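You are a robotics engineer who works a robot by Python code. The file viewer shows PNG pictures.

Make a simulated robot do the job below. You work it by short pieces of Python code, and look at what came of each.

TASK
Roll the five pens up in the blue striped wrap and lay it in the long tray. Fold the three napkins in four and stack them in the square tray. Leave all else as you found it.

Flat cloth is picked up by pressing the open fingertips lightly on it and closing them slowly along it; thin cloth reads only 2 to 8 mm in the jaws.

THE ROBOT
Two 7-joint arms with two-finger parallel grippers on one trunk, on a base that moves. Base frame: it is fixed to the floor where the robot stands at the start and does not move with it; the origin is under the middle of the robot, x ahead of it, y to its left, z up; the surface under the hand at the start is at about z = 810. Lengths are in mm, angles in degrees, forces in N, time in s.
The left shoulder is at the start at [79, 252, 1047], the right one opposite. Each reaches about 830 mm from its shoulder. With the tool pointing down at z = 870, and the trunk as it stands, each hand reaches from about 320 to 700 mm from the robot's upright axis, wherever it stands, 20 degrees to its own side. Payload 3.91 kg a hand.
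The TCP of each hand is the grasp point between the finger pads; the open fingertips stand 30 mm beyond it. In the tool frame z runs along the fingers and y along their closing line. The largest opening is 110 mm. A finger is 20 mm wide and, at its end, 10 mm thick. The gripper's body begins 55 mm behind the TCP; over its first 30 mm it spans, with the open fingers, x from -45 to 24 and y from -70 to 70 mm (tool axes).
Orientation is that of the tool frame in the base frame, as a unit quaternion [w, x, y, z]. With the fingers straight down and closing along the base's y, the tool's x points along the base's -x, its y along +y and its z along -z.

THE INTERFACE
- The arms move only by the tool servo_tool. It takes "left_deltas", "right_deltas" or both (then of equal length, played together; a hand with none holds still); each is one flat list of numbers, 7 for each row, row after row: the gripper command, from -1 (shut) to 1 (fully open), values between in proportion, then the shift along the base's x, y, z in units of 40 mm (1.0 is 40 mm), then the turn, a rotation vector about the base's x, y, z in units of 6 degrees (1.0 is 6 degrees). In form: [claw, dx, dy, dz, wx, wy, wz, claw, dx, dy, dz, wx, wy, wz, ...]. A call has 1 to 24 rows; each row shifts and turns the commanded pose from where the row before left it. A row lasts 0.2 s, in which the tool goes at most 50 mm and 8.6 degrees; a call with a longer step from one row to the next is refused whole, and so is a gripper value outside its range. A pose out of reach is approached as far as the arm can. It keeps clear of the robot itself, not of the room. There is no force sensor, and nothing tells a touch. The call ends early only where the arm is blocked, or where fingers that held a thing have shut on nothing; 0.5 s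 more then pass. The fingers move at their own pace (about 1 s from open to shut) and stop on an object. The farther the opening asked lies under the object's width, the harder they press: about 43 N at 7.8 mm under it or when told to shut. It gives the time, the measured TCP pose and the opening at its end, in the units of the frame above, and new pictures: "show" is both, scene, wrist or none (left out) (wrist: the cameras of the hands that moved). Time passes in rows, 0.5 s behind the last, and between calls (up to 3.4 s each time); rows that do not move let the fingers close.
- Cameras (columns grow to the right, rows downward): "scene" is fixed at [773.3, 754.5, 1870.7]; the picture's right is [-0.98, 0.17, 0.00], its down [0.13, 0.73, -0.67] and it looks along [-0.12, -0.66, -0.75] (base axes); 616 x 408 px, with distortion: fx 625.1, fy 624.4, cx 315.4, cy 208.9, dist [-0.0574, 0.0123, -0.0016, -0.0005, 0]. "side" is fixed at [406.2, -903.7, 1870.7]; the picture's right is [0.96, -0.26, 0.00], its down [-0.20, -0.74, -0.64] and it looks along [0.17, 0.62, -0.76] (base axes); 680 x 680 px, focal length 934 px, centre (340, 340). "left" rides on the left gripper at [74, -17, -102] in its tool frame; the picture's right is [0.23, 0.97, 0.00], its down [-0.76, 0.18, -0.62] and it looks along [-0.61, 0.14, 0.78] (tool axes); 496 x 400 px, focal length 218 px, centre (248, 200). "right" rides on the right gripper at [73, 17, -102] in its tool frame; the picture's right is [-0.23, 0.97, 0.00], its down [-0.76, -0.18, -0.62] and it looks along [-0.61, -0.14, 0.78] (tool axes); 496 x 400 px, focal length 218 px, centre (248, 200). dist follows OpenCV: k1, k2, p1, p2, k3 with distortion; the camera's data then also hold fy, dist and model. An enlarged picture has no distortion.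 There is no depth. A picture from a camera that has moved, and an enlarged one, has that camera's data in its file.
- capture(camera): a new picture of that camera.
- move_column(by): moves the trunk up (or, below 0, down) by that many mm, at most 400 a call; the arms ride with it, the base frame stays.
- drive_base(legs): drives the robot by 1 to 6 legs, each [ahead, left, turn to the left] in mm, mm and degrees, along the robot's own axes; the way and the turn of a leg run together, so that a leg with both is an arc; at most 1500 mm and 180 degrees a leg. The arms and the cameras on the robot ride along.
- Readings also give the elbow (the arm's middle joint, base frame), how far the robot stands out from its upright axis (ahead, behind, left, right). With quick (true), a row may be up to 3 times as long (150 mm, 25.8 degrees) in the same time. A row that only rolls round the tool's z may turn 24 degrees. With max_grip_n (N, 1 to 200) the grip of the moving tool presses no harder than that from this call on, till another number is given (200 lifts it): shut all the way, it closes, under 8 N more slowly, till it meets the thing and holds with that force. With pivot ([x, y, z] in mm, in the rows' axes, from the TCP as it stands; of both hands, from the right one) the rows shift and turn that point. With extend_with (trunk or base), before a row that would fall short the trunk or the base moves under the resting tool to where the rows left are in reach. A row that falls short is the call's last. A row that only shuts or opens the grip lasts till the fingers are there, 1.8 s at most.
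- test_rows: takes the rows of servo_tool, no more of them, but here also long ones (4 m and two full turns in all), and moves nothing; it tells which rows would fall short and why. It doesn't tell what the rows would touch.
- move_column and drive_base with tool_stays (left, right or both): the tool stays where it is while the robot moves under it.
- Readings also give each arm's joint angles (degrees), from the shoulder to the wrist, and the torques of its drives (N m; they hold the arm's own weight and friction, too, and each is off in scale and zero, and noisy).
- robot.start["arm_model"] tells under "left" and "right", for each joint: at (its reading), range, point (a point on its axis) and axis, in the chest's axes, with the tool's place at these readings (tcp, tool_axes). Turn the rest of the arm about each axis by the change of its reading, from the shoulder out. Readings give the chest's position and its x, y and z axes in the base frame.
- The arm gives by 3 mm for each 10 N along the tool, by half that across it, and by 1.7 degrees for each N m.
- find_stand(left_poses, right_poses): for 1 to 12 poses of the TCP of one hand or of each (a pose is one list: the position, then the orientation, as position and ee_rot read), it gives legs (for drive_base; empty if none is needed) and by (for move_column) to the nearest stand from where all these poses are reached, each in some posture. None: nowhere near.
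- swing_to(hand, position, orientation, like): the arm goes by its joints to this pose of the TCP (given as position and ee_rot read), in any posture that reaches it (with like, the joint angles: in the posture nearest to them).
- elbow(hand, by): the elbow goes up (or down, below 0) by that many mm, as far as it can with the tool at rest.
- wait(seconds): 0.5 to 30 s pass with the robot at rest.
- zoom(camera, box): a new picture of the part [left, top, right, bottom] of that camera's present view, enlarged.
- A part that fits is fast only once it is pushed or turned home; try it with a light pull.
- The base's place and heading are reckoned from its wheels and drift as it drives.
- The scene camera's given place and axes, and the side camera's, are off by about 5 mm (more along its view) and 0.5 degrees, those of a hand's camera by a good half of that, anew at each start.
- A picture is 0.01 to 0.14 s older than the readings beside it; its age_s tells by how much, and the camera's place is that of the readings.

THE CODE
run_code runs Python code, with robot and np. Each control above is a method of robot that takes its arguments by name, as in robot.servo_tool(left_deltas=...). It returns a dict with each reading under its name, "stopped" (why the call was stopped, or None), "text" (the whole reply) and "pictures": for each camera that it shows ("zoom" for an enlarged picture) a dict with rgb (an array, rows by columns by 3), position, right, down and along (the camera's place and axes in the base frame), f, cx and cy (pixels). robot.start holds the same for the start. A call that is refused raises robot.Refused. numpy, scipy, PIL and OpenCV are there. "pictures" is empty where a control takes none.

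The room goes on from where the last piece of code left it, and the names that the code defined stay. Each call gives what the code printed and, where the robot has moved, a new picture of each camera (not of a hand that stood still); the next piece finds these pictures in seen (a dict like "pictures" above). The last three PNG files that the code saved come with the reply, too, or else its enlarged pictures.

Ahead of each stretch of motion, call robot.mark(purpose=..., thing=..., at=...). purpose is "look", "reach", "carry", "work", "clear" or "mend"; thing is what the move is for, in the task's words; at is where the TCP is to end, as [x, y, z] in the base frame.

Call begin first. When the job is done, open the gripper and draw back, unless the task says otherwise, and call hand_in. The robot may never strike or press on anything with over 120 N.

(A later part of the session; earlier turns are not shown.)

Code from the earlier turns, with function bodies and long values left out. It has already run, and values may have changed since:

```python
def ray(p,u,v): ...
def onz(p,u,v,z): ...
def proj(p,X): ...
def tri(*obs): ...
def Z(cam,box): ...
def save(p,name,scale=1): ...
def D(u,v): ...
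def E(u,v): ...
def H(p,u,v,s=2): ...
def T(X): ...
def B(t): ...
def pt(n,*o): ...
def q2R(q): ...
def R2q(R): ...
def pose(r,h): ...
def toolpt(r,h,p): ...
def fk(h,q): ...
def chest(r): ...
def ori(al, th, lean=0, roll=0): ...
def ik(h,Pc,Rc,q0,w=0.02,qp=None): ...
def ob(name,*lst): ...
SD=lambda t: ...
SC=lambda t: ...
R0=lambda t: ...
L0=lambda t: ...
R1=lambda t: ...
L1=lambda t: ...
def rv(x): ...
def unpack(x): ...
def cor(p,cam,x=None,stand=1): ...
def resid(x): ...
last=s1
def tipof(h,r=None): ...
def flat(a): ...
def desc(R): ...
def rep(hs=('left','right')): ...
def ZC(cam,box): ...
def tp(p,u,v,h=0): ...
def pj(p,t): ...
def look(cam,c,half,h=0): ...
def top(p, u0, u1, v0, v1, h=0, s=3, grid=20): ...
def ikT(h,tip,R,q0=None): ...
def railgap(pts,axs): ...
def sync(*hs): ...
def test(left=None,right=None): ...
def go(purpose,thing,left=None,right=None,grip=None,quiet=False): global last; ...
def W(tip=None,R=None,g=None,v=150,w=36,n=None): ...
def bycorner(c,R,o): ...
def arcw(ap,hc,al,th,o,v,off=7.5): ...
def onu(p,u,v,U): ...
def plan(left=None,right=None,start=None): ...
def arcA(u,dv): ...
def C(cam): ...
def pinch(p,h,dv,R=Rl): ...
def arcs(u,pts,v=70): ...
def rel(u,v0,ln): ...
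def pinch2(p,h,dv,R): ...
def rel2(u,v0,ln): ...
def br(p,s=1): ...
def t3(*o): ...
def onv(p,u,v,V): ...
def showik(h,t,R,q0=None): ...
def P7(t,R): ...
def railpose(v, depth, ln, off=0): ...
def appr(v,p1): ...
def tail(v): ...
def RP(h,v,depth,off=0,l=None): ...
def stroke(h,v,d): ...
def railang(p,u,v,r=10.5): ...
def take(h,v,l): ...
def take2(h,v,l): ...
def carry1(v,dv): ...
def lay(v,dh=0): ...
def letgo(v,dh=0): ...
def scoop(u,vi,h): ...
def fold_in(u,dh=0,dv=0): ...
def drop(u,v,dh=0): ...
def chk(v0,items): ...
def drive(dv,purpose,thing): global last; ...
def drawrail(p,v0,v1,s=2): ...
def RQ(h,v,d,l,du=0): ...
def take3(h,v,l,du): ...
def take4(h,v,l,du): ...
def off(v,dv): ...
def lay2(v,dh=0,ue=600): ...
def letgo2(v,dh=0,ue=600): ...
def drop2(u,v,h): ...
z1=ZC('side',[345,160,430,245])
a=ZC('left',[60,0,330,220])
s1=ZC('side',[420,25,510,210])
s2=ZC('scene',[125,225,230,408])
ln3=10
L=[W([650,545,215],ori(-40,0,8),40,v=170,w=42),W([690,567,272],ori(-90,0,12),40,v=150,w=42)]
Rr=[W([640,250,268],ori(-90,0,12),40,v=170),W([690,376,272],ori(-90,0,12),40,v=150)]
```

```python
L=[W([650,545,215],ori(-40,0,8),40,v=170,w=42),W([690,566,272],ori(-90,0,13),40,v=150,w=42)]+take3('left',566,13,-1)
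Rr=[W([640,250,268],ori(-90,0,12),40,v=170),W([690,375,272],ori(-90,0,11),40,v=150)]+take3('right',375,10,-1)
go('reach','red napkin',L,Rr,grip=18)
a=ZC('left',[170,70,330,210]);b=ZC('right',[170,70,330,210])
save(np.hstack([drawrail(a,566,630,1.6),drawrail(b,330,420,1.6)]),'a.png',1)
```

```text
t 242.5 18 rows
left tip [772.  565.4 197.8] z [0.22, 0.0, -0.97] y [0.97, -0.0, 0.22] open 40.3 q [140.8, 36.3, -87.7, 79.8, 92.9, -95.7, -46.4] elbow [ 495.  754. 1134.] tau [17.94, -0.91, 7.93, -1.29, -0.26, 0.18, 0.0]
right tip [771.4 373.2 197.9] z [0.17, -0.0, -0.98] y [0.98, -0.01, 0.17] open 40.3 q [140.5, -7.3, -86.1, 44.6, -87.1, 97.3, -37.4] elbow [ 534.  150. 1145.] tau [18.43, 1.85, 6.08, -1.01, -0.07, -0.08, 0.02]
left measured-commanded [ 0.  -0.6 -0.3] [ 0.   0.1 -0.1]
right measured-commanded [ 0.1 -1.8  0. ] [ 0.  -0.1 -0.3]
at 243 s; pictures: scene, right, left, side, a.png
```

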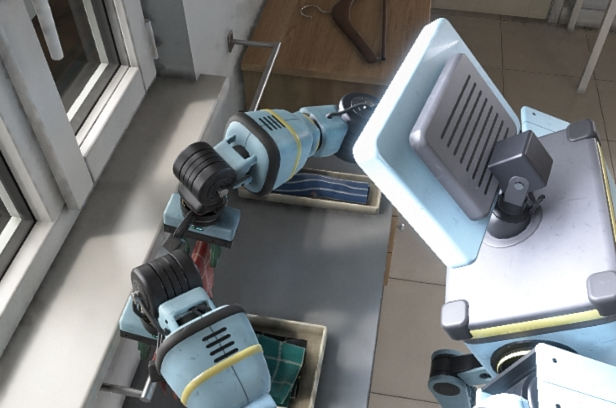

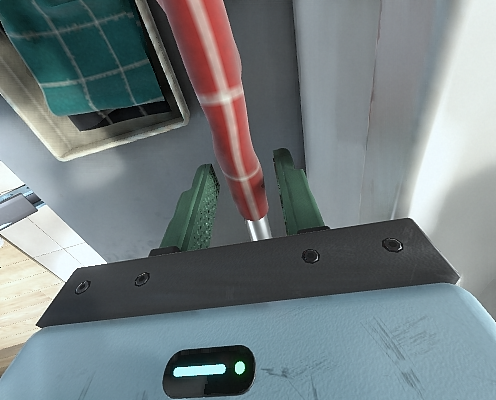

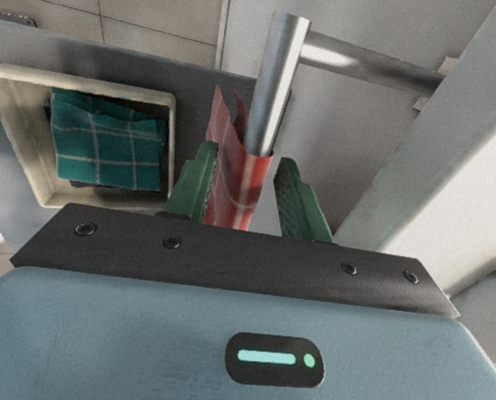

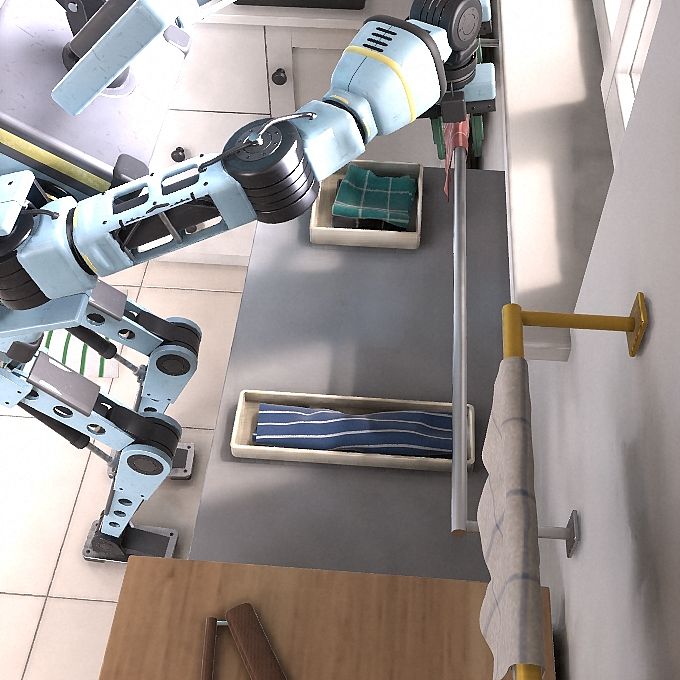

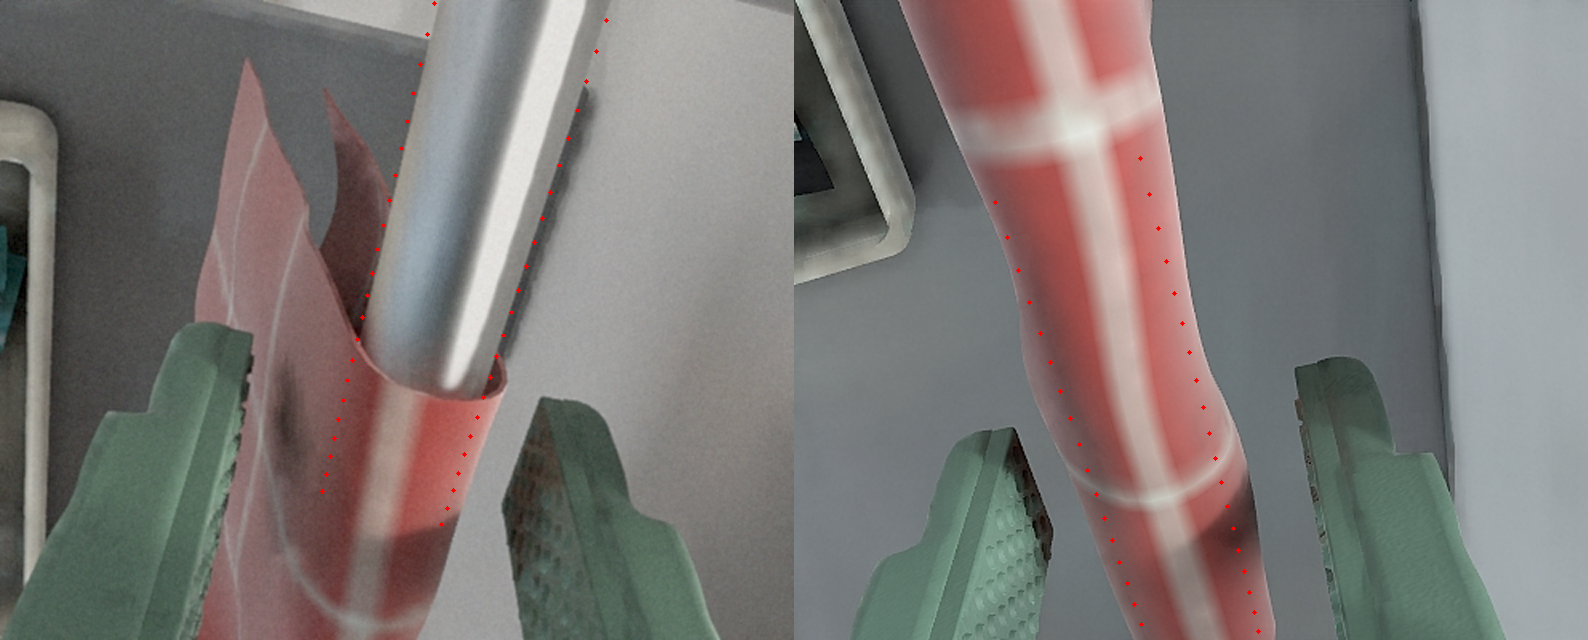

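```python
go('work','red napkin',[W(*RQ('left',566,22,13,0.3),0,n=1),W(n=2)],[W(*RQ('right',375,22,10,-0.2),0,n=1),W(n=2)],grip=18)
```

```text
t 243.6 3 rows
left tip [773.7 564.9 197.9] z [0.22, 0.0, -0.97] y [0.97, -0.0, 0.22] open 24.4 q [140.8, 36.0, -87.7, 79.3, 92.8, -95.7, -46.6] elbow [ 496.  754. 1134.] tau [18.61, -1.72, 8.22, -1.11, -0.23, 0.15, -0.05]
right tip [771.4 373.4 197.9] z [0.17, -0.0, -0.98] y [0.98, -0.01, 0.17] open 21.5 q [140.5, -7.3, -86.1, 44.6, -87.1, 97.3, -37.4] elbow [ 534.  150. 1145.] tau [18.14, 1.93, 5.83, -1.11, -0.06, -0.14, 0.02]
left measured-commanded [ 0.4 -1.1 -0.2] [ 0.   0.1 -0.1]
right measured-commanded [-0.7 -1.6  0. ] [ 0.  -0.1 -0.3]
at 244 s; pictures: scene, right, left, side
```

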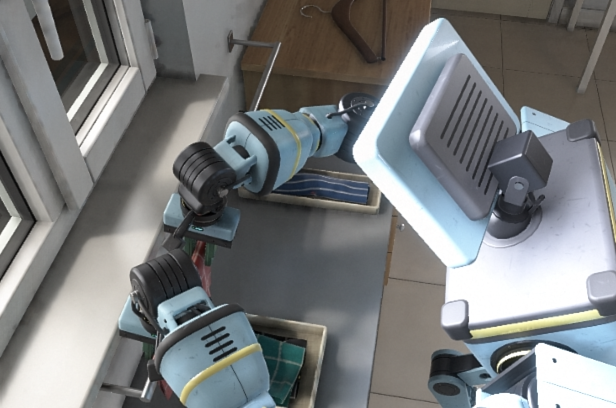

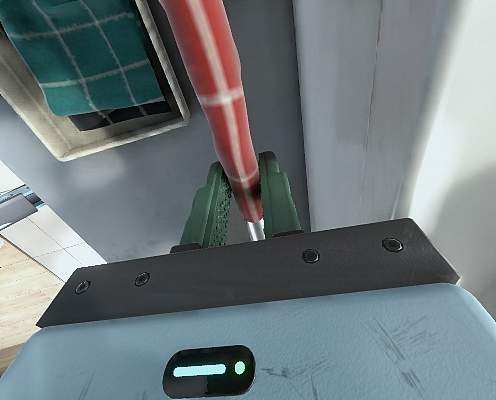

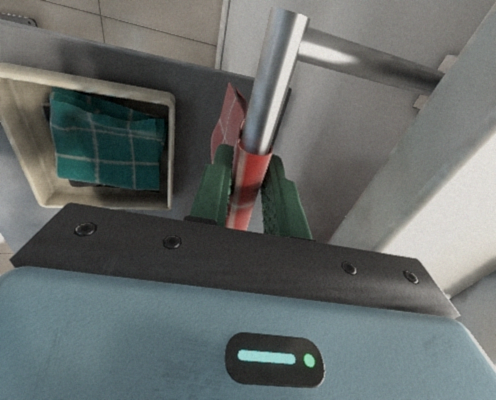

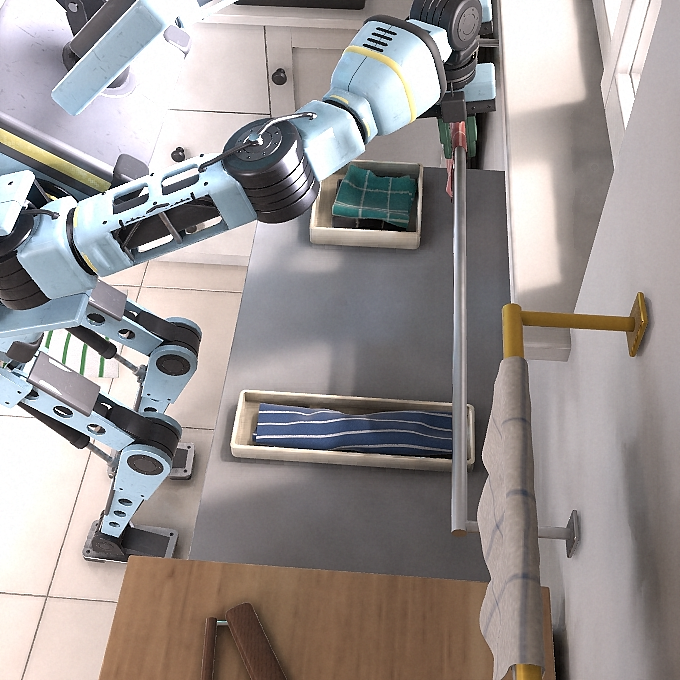

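```python
go('work','red napkin',[W(n=2)],[W(n=2)],grip=18)
```

```text
t 244.7 2 rows
left tip [771.9 564.9 197.5] z [0.22, 0.0, -0.98] y [0.98, -0.0, 0.22] open 18.0 q [140.8, 36.0, -87.7, 79.3, 93.1, -96.0, -46.6] elbow [ 496.  754. 1133.] tau [19.33, -1.32, 8.39, -2.85, -1.24, 1.26, -0.02]
right tip [772.6 373.3 198.2] z [0.18, 0.0, -0.98] y [0.98, -0.0, 0.18] open 18.0 q [140.5, -7.2, -86.1, 44.7, -87.2, 97.0, -37.4] elbow [ 534.  150. 1145.] tau [18.19, 1.64, 6.06, -0.43, 0.44, 0.56, 0.05]
left measured-commanded [-1.3 -1.1 -0.6] [ 0.   0.5 -0.1]
right measured-commanded [ 0.5 -1.7  0.3] [ 0.1 -0.3 -0.1]
at 245 s; pictures: scene, right, side
```

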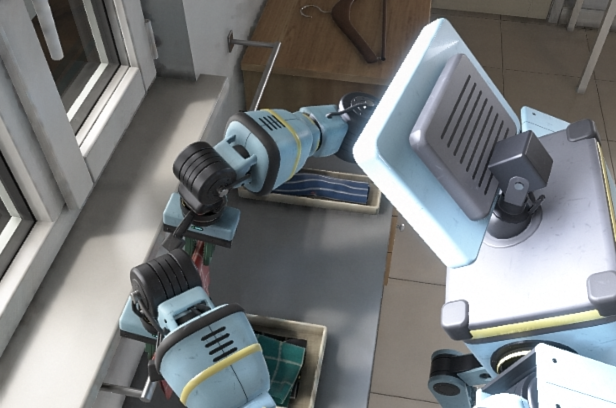

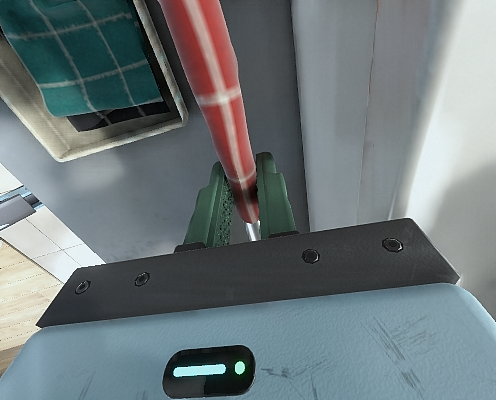

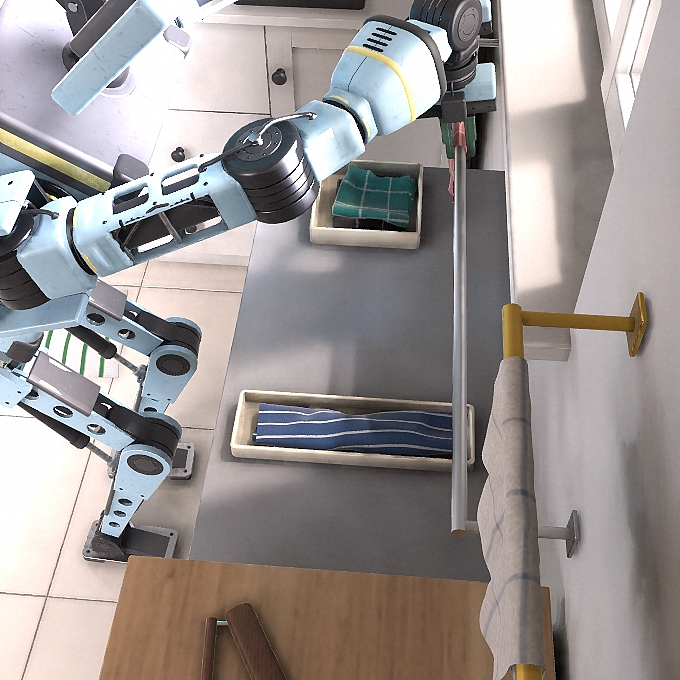

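```python
def rise(h,v,l,du): return [W(*RQ(h,v,22,l,du),n=1),W(*RQ(h,v,3,l,du),v=25),W(*RQ(h,v,-16,l,du),v=22),W(n=1)]
go('work','red napkin',rise('left',566,13,-1.5),rise('right',375,10,0.8),grip=18)
a=ZC('left',[170,70,330,210]);b=ZC('right',[170,70,330,210])
save(np.hstack([br(a,1.6),br(b,1.6)]),'a.png',1)
```

```text
t 247.6 11 rows
left tip [762.6 565.3 235.8] z [0.22, -0.0, -0.97] y [0.97, -0.0, 0.22] open 2.3 q [143.7, 35.6, -85.5, 78.5, 94.3, -99.8, -46.7] elbow [ 491.  752. 1149.] tau [16.98, -1.23, 7.18, -1.35, -0.18, 0.11, -0.04]
right tip [766.5 373.4 235.3] z [0.17, 0.0, -0.98] y [0.98, -0.0, 0.17] open 2.3 q [147.6, -9.1, -94.3, 39.9, -75.8, 96.6, -40.4] elbow [ 519.  160. 1178.] tau [17.64, 4.02, 5.09, -2.2, -0.14, -0.22, 0.05]
left measured-commanded [-0.3 -0.7  0.7] [-0.   0.  -0.1]
right measured-commanded [-0.  -1.6  0. ] [ 0.2 -0.  -0.1]
at 248 s; pictures: scene, right, left, side, a.png
```

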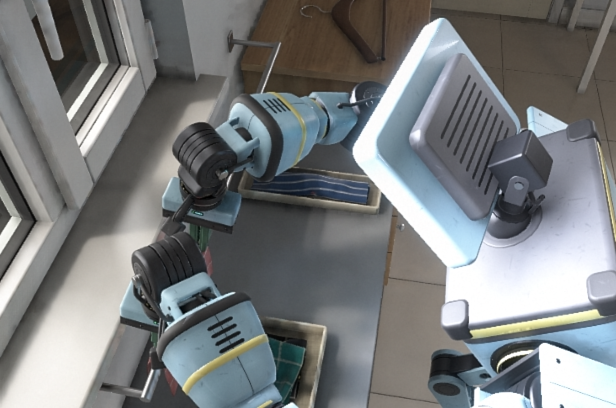

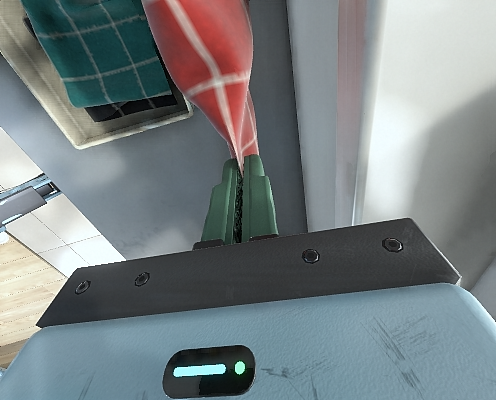

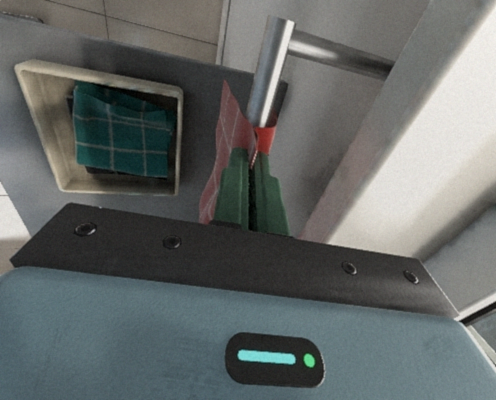

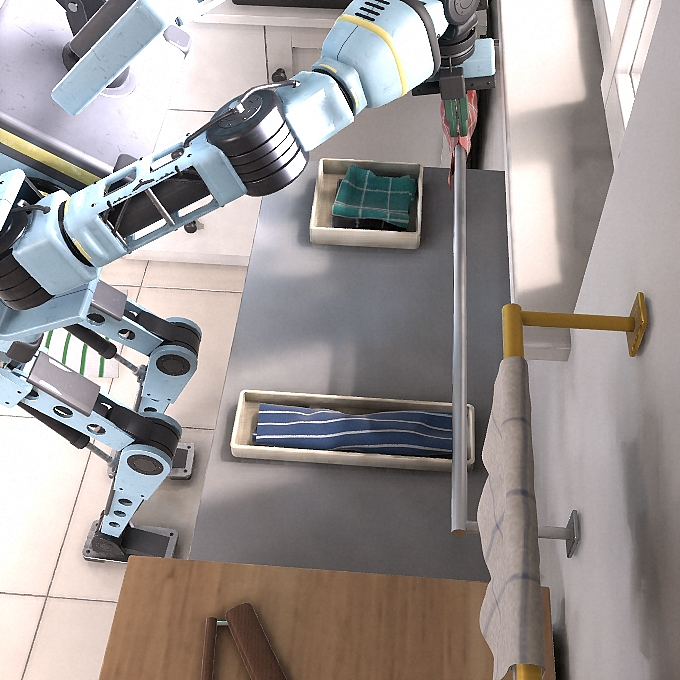

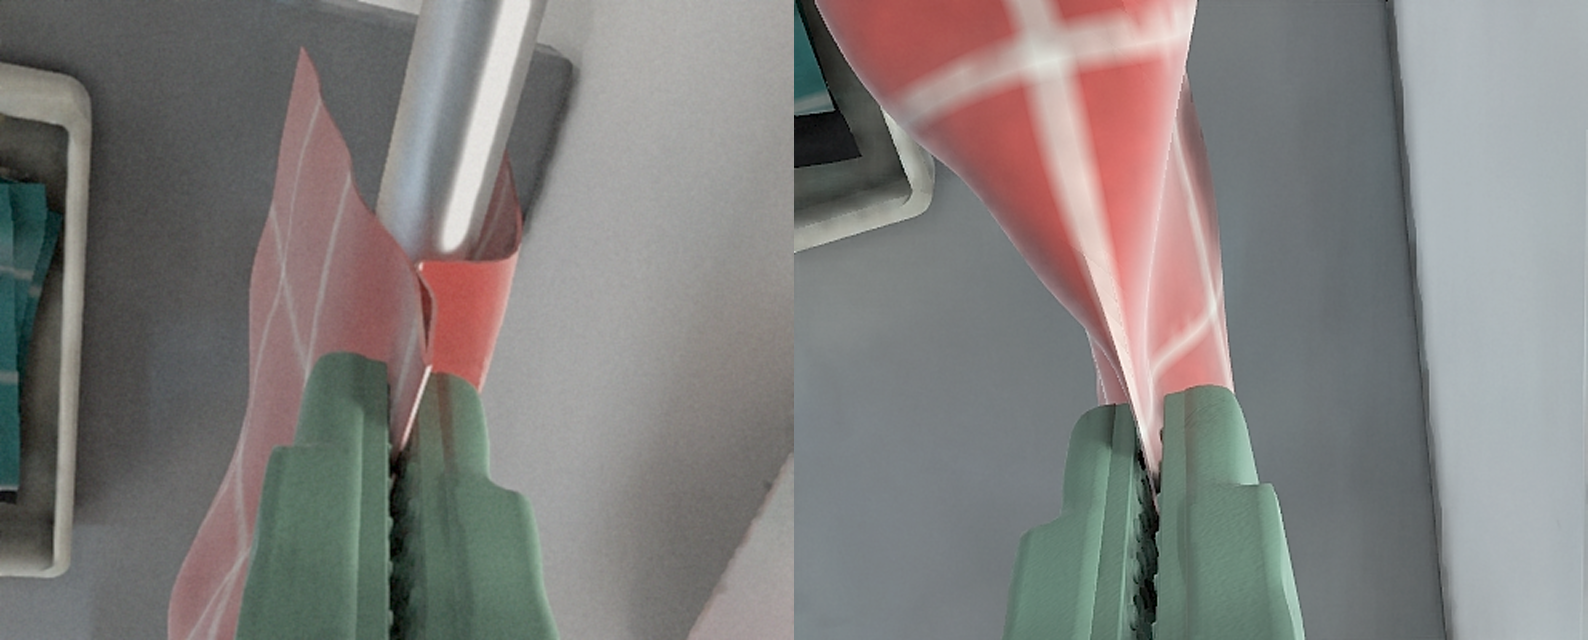

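```python
L=off(566,4);Rr=off(375,-3)
test(L,Rr)
ok=go('carry','red napkin',L,Rr,grip=18)
if ok and last['left_opening']>1.5 and last['right_opening']>1.5: drive(-112,'carry','red napkin')
a=C('left');b=C('right')
az=ZC('left',[0,0,220,220]);sc=look('scene',[636,460],110,20)
save(np.hstack([br(dict(rgb=top(az,530,750,350,570,36,3))),br(dict(rgb=top(sc,530,750,350,570,36,3)))]),'c.png',1)
```

```text
7 rows every row is in reach
t 250.3 7 rows
left tip [667.3 569.7 312.2] z [0.42, 0.0, -0.91] y [0.91, -0.0, 0.42] open 2.3 q [153.2, 46.8, -80.0, 103.1, 96.8, -102.7, -32.9] elbow [ 435.  805. 1176.] tau [13.5, -3.37, 7.05, -3.25, -0.28, 0.18, -0.07]
right tip [667.3 369.7 311.8] z [0.42, 0.0, -0.91] y [0.91, -0.0, 0.42] open 2.3 q [158.5, 4.6, -86.9, 79.3, -80.4, 95.6, -14.3] elbow [ 495.   81. 1241.] tau [14.02, 3.86, 6.88, -3.51, -0.26, -0.04, -0.03]
left measured-commanded [-0.7 -0.3  0.2] [ 0.3  0.2 -0.1]
right measured-commanded [-0.7 -2.3 -0.2] [ 0.2  0.1 -0.1]
stopped None [209.3, 156.6, -20.4]
left tip [668.3 455.1 312.2] z [0.42, 0.0, -0.91] y [0.91, -0.0, 0.42] open 2.3 q [153.2, 46.7, -80.0, 103.0, 96.8, -102.7, -32.9] elbow [ 436.  691. 1176.] tau [12.97, -2.88, 6.8, -2.61, -0.46, 0.22, -0.09]
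right tip [668.3 256.2 311.6] z [0.42, 0.0, -0.91] y [0.91, -0.0, 0.42] open 2.3 q [158.5, 4.5, -87.0, 79.1, -80.3, 95.6, -14.4] elbow [ 495.  -32. 1241.] tau [14.5, 3.88, 7.24, -3.38, -0.37, -0.17, 0.03]
at 252 s; pictures: scene, right, left, side, c.png
```

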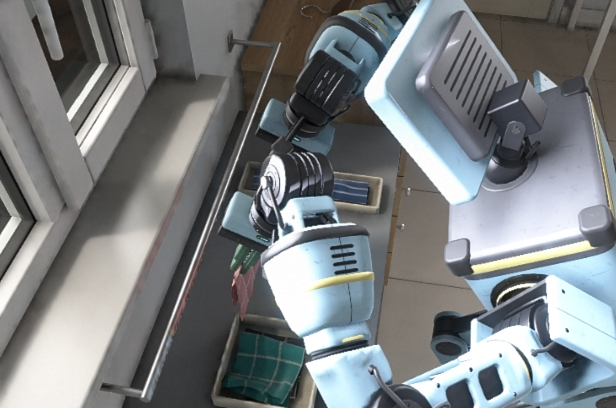

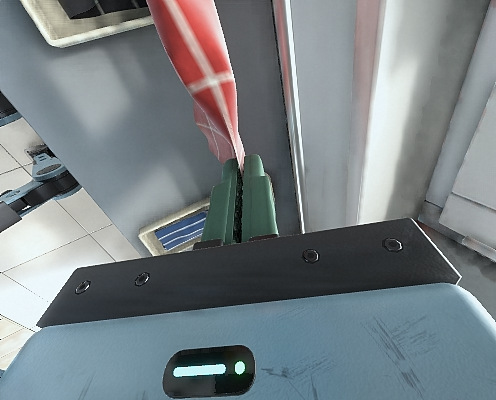

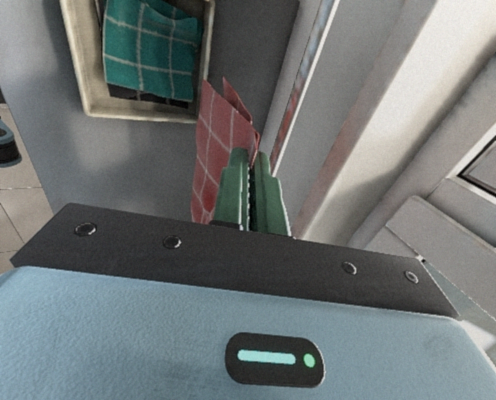

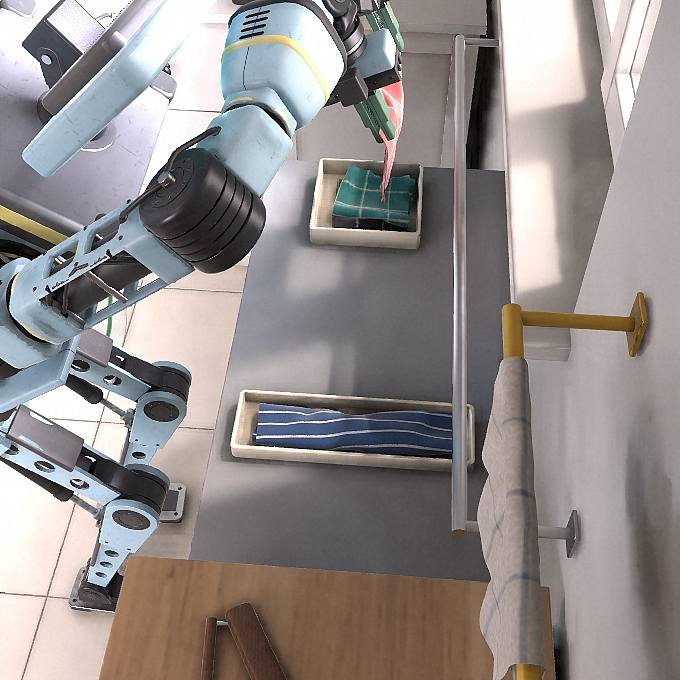

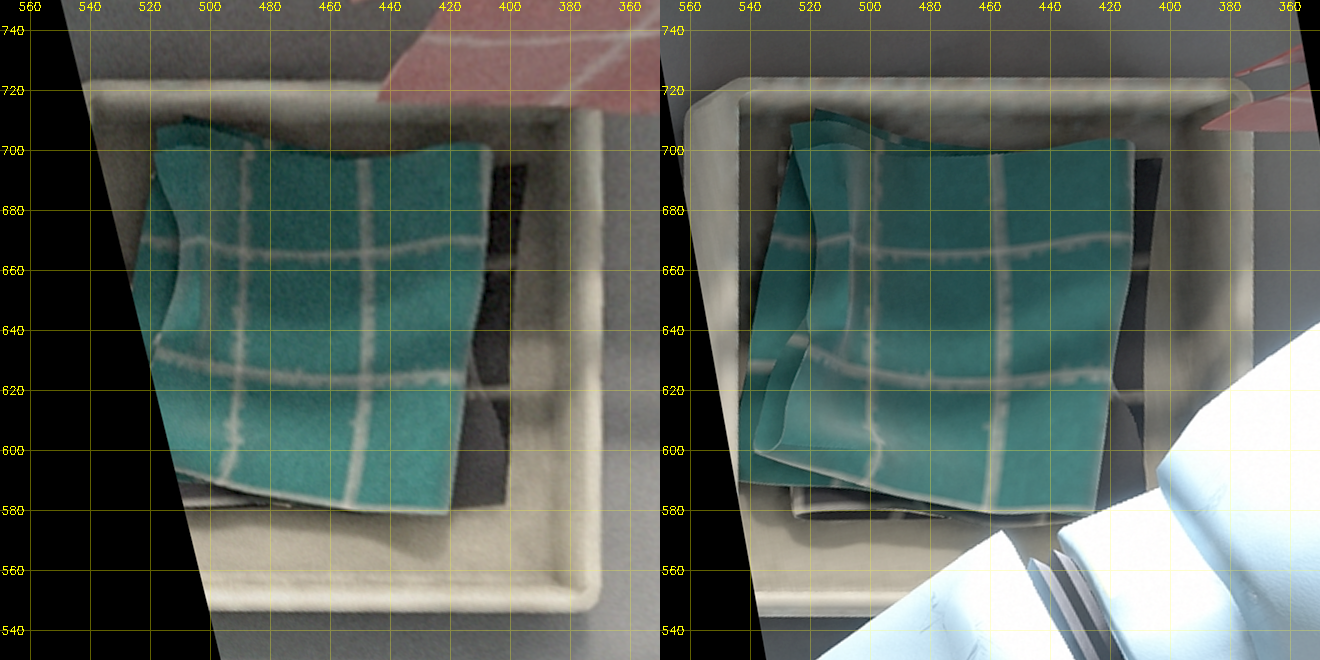

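```python
def lay3(v,dh=0,ue=596): return [W([672,v+40,265],ori(-90,0,27),v=170),W([684,v,212],ori(-90,0,29),v=140),W([712,v,145],ori(-90,0,30),v=110),W([703,v,110],ori(-90,0,30),v=110),W([ue+67,v,66],ori(-90,0,31),v=120),W([ue+22,v,28],ori(-90,0,32),v=110),W([ue,v,12+dh],ori(-90,0,33),v=70)]
L=lay3(311,2);Rr=lay3(112,0)
test(L,Rr)
go('carry','red napkin',L,Rr,grip=18)
s=look('side',[640,200],170,0);save(br(s),'a.png',1)
s2=look('scene',[640,200],170,0);save(br(dict(rgb=top(s2,540,760,60,380,2,3))),'b.png',1)
```

```text
18 rows every row is in reach
t 256.3 18 rows
left tip [596.  311.   14.5] z [0.54, 0.0, -0.84] y [0.84, -0.0, 0.54] open 2.3 q [127.0, 30.3, -102.1, 135.0, 53.6, -89.9, 17.5] elbow [ 525.  611. 1059.] tau [13.32, 0.58, 7.31, -0.43, -0.48, -0.03, -0.1]
right tip [595.3 111.9  12. ] z [0.54, -0.0, -0.84] y [0.84, 0.01, 0.54] open 2.3 q [133.6, 30.6, -109.2, 136.1, -125.5, 84.3, 20.5] elbow [ 522. -180. 1090.] tau [12.74, 0.25, 7.33, -0.34, -0.38, 0.09, -0.03]
left measured-commanded [ 0.  -0.   0.5] [0.1 0.3 0. ]
right measured-commanded [-0.7 -0.1 -0. ] [-0.3  0.2  0.2]
at 256 s; pictures: scene, right, left, side, a.png, b.png
```

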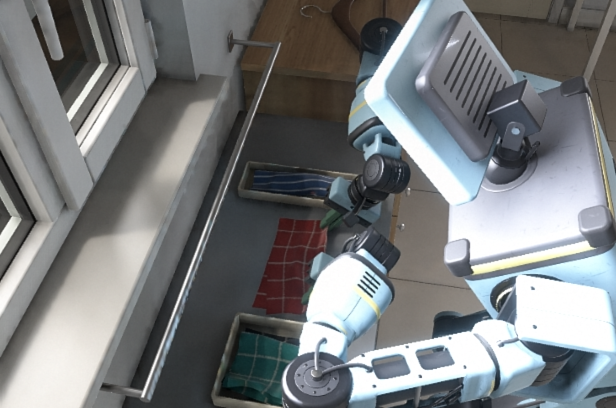

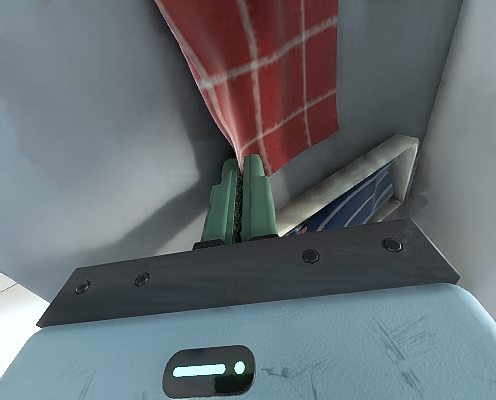

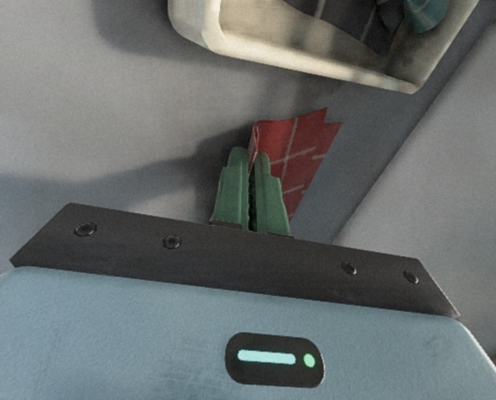

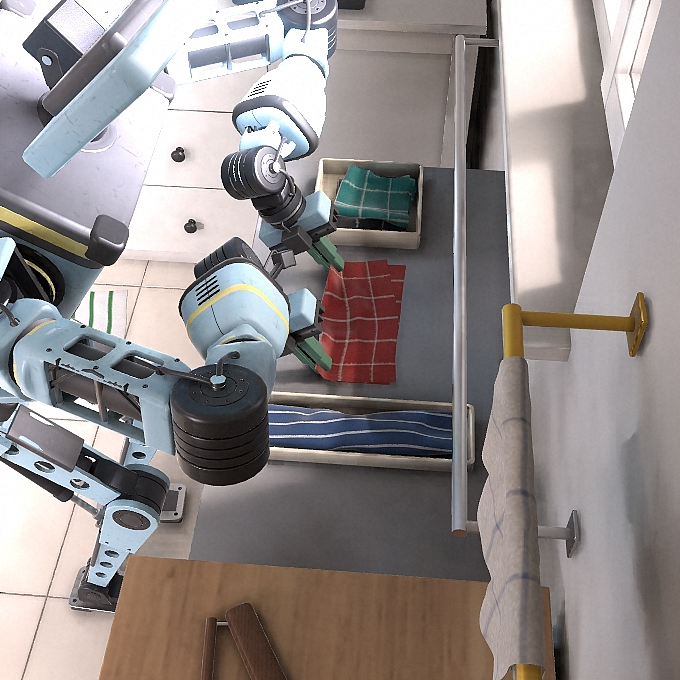

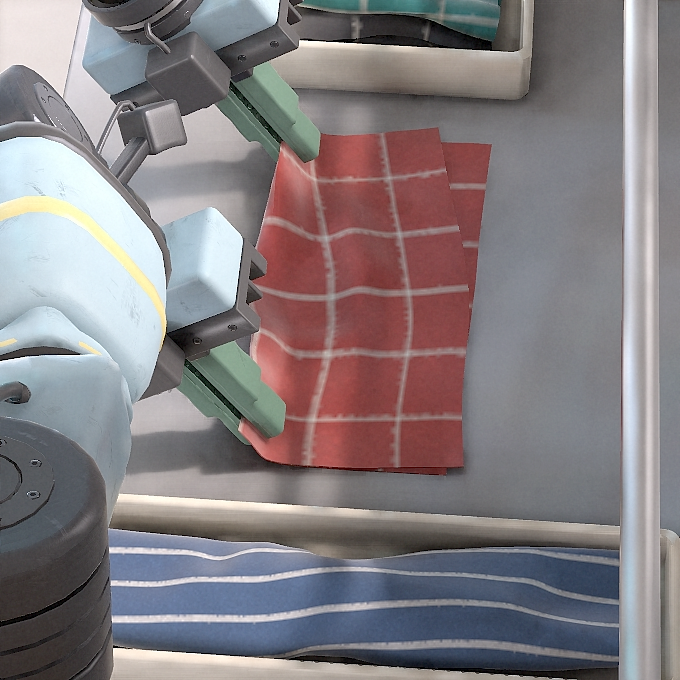

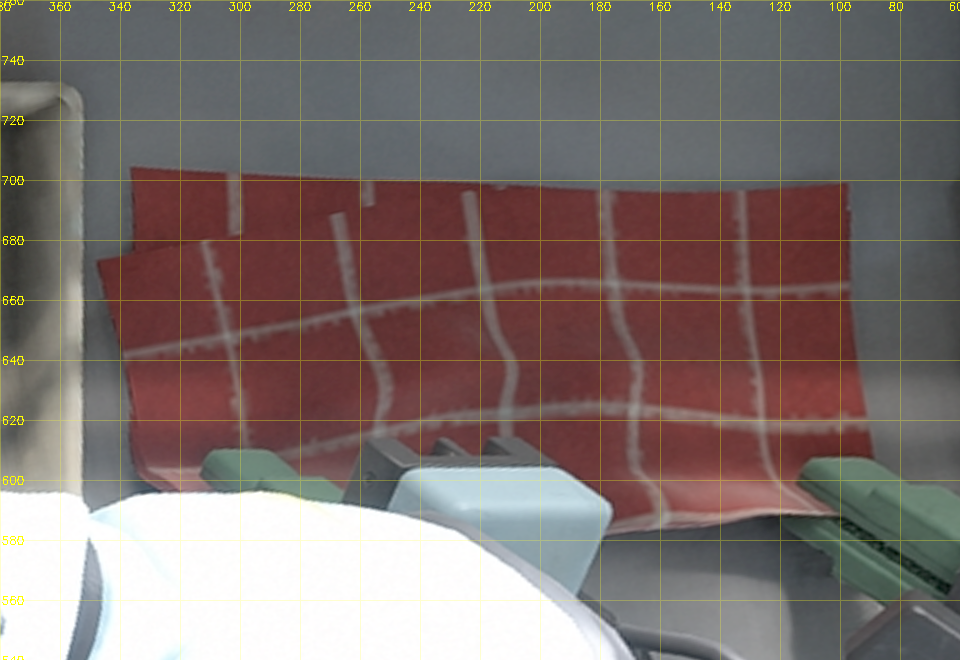

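```python
def letgo3(v,dh=0,ue=596): return [W([ue-5,v,16+dh],ori(-90,0,31),18,v=40,n=2),W([ue-33,v,16+dh],ori(-90,0,22),22,v=70),W([ue-40,v,55],ori(-90,0,16),26,v=120)]
L=letgo3(311,2)+[W([595,250,90],ori(-45,0,6),34,v=170,w=42),W([630,115,50],ori(0,0,1),40,v=160,w=42)]
Rr=letgo3(112)+[W([556,20,170],ori(-90,0,14),36,v=190),W([560,-90,250],ori(-90,0,12),40,v=160)]
test(L,Rr)
go('clear','red napkin',L,Rr)
s2=C('left');save(br(dict(rgb=top(s2,540,740,40,360,2,3))),'b.png',1)
a=ZC('left',[150,20,360,220]);save(br(a,2),'c.png',1)
```

```text
17 rows every row is in reach
t 260.3 17 rows
left tip [630.2 115.1  49.9] z [0.0, 0.01, -1.0] y [-0.0, 1.0, 0.01] open 41.2 q [127.8, -4.9, -90.8, 76.0, 94.6, -90.8, 80.9] elbow [ 551.  410. 1074.] tau [17.24, 1.14, 7.73, -0.46, -0.11, 0.03, -0.09]
right tip [560.1 -90.  250. ] z [0.2, -0.0, -0.98] y [0.98, 0.0, 0.2] open 40.3 q [156.0, 64.9, -84.5, 120.1, -69.3, 106.5, -31.4] elbow [ 363. -325. 1141.] tau [10.03, -5.0, 6.85, -2.74, -0.17, -0.04, 0.09]
left measured-commanded [ 0.2  0.1 -0.1] [-0.1 -0.2  0.1]
right measured-commanded [0.1 0.  0. ] [-0.1  0.2  0.1]
at 260 s; pictures: scene, right, left, side, b.png, c.png
```

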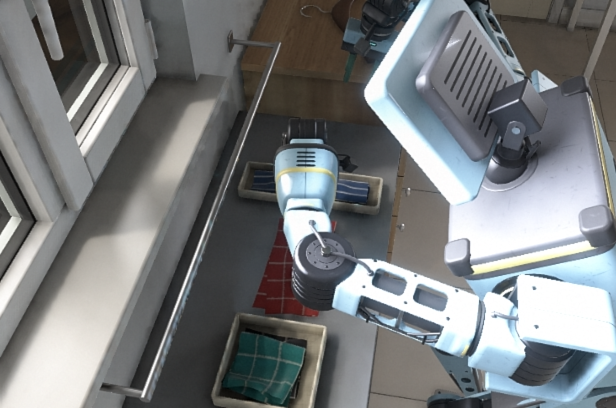

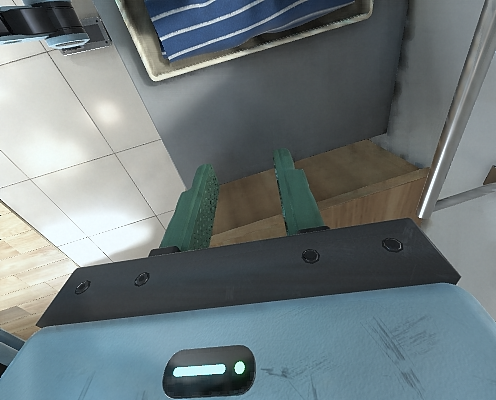

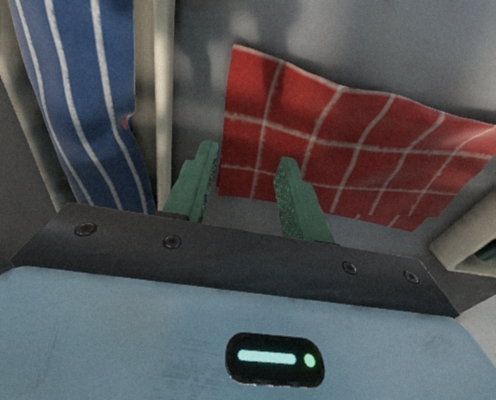

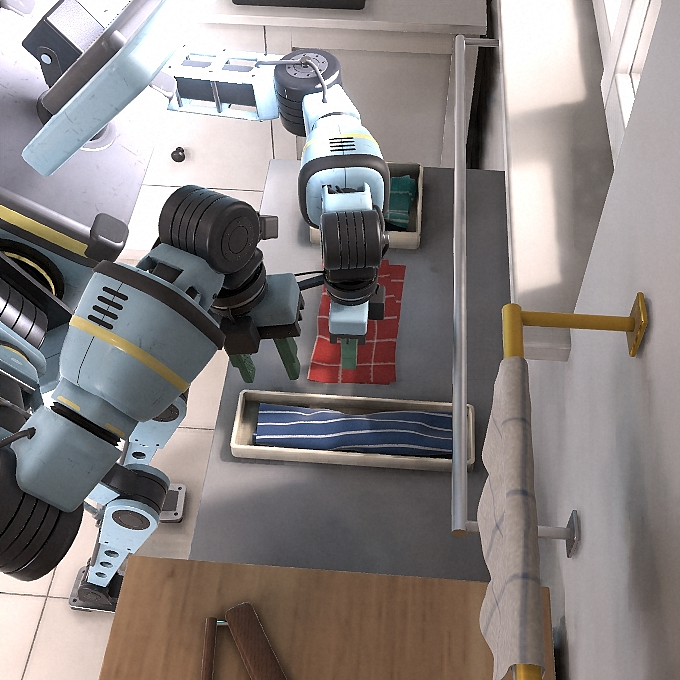

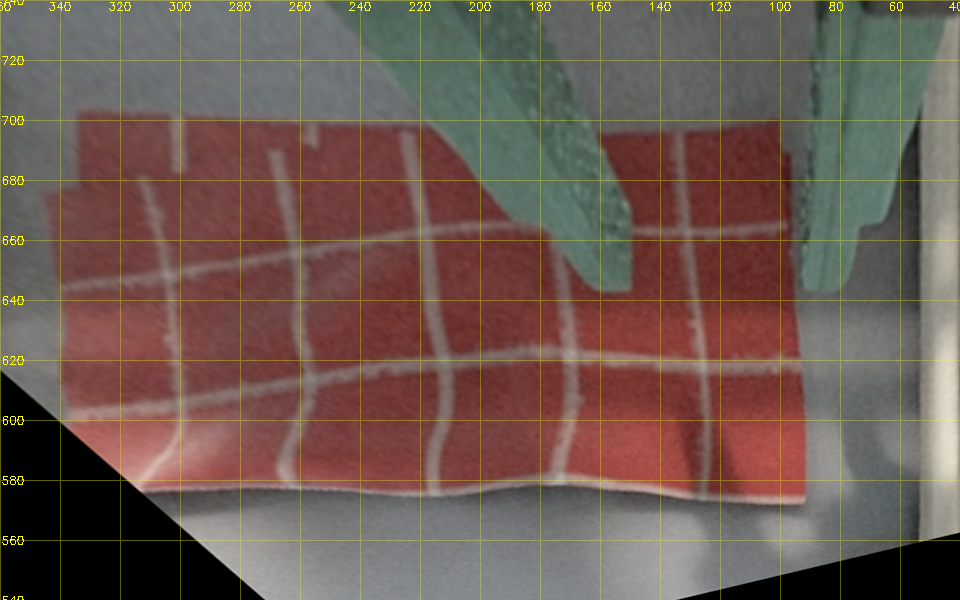

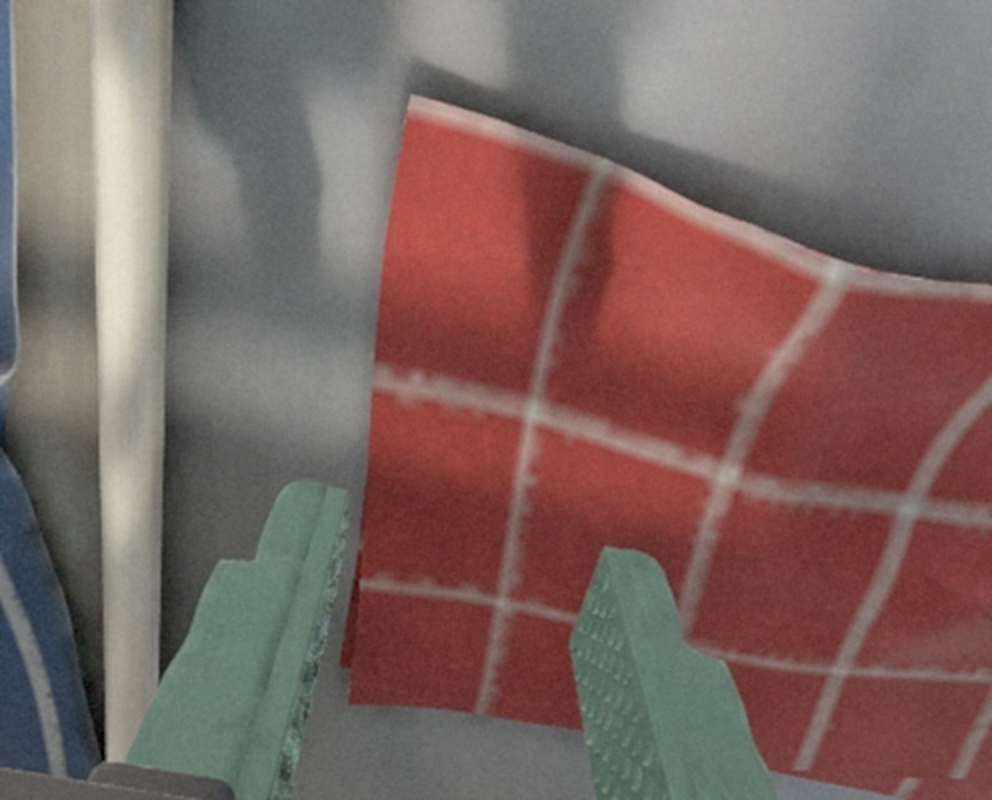

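```python
g0=40;ve=92;vi=ve+g0;u=634
L=[W([u,ve+g0/2,13],ori(0,0,0.6),g0,v=90),W([u,ve+g0/2,0.5],ori(0,0,0.6),v=25),W(n=0.5),W([u,vi-(g0-3.6)/2,0.5],ori(0,0,1.1),g0-3.6,n=1),W([u,vi-9.5,0.5],ori(0,0,1.7),19,n=5)]
go('reach','red napkin',left=L,grip=25)
a=ZC('left',[170,70,330,210]);save(br(a,2),'a.png',1)
```

```text
t 263.1 12 rows
left tip [633.6 121.    4.8] z [0.01, 0.02, -1.0] y [0.0, 1.0, 0.02] open 18.0 q [124.8, -4.3, -94.6, 76.4, 92.1, -87.0, 80.5] elbow [ 552.  413. 1052.] tau [14.32, 1.17, 4.66, -0.09, -0.04, -0.27, 0.02]
left measured-commanded [-0.4 -1.5  4.3] [-0.3 -0.5 -0.2]
at 263 s; pictures: scene, left, side, a.png
```

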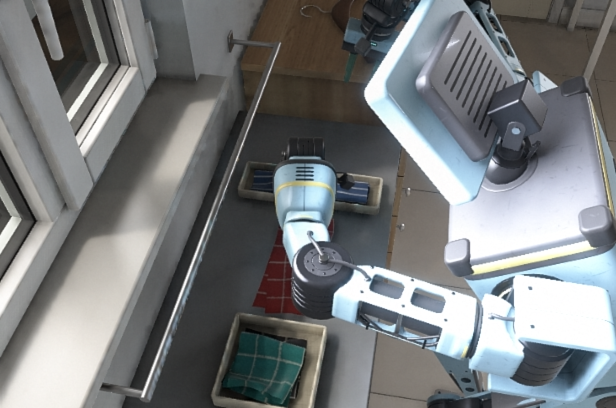

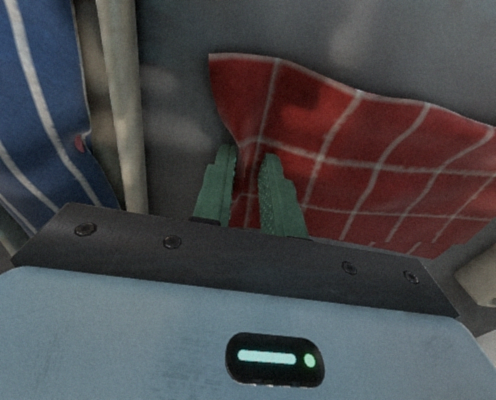

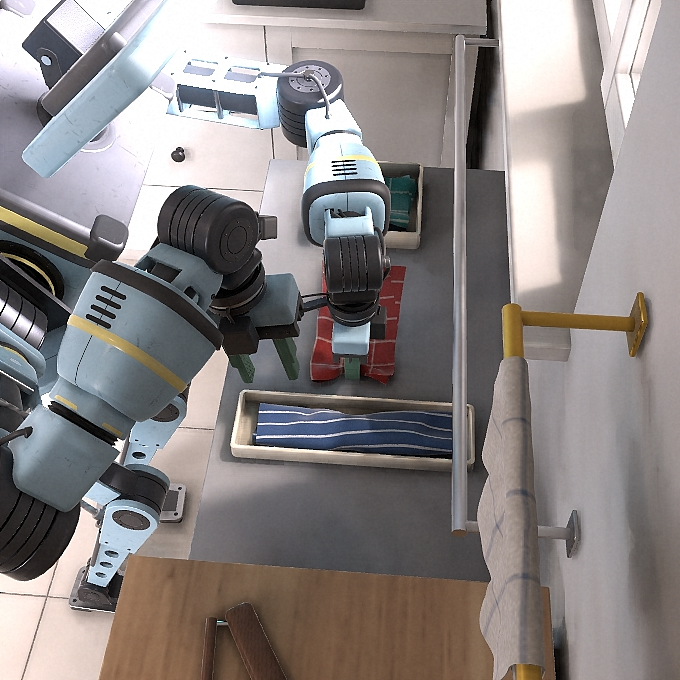

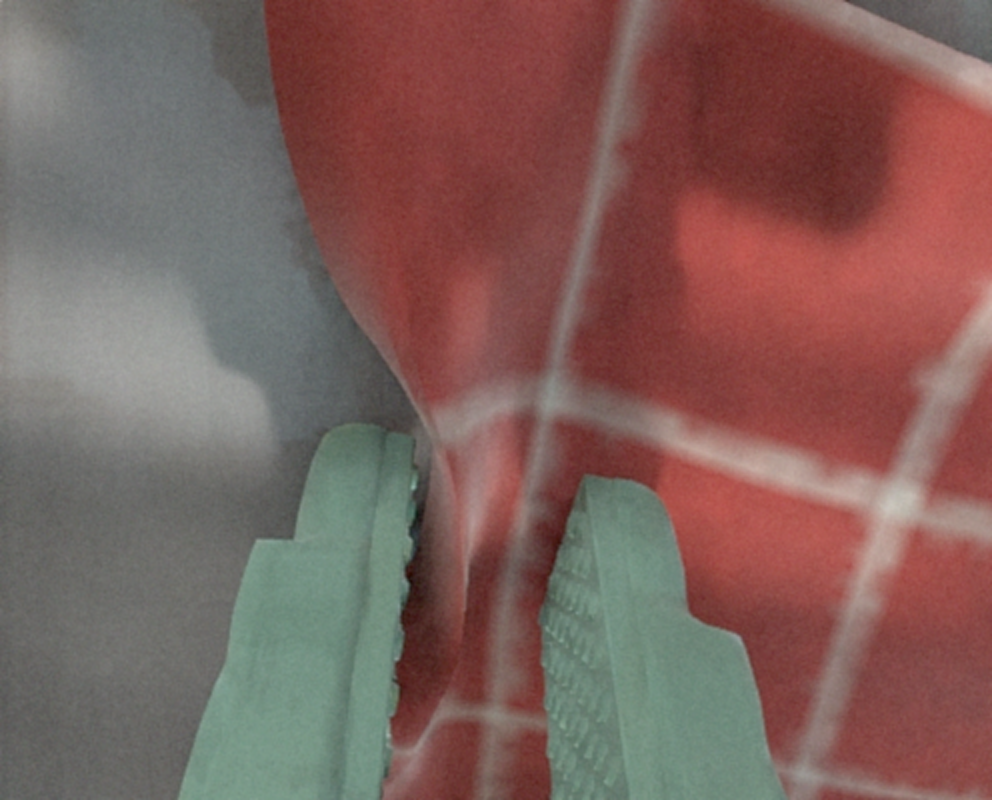

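```python
go('reach','red napkin',left=[W([u,vi-2,0.5],ori(0,0,1.7),0,n=5),W(n=1)],grip=25)
L=[W([634,142,35],ori(0,0,-3),v=70),W([636,225,130],ori(0,0,-8),v=150),W([640,325,240],ori(0,0,-5),v=140)]
if last['left_opening']>2:
    test(L);go('carry','red napkin',left=L,grip=25)
a=ZC('left',[130,20,380,220]);save(br(a,2),'a.png',1)
sS=look('side',[636,330],130,120);save(br(sS,1.3),'b.png',1)
sC=look('scene',[636,340],130,60);save(br(sC,1.5),'c.png',1)
```

```text
t 264.8 6 rows
left tip [633.4 128.3   5.2] z [0.01, 0.03, -1.0] y [0.0, 1.0, 0.03] open 3.2 q [124.8, -3.2, -94.6, 77.7, 92.0, -87.3, 80.7] elbow [ 554.  420. 1052.] tau [13.43, 0.51, 4.22, -0.44, 0.0, -0.58, -0.08]
left measured-commanded [-0.6 -1.7  4.7] [-0.2 -0.3 -0.1]
13 rows every row is in reach
t 267.8 13 rows
left tip [639.1 325.7 240.2] z [-0.0, -0.09, -1.0] y [-0.0, 1.0, -0.09] open 3.2 q [143.6, 28.8, -79.9, 92.5, 111.8, -103.6, 69.2] elbow [ 507.  603. 1159.] tau [16.83, -0.85, 7.98, -2.35, -0.09, 0.08, 0.0]
left measured-commanded [-0.9  0.7  0.2] [-0.1  0.1  0.1]
at 269 s; pictures: scene, left, side, a.png, b.png, c.png
```

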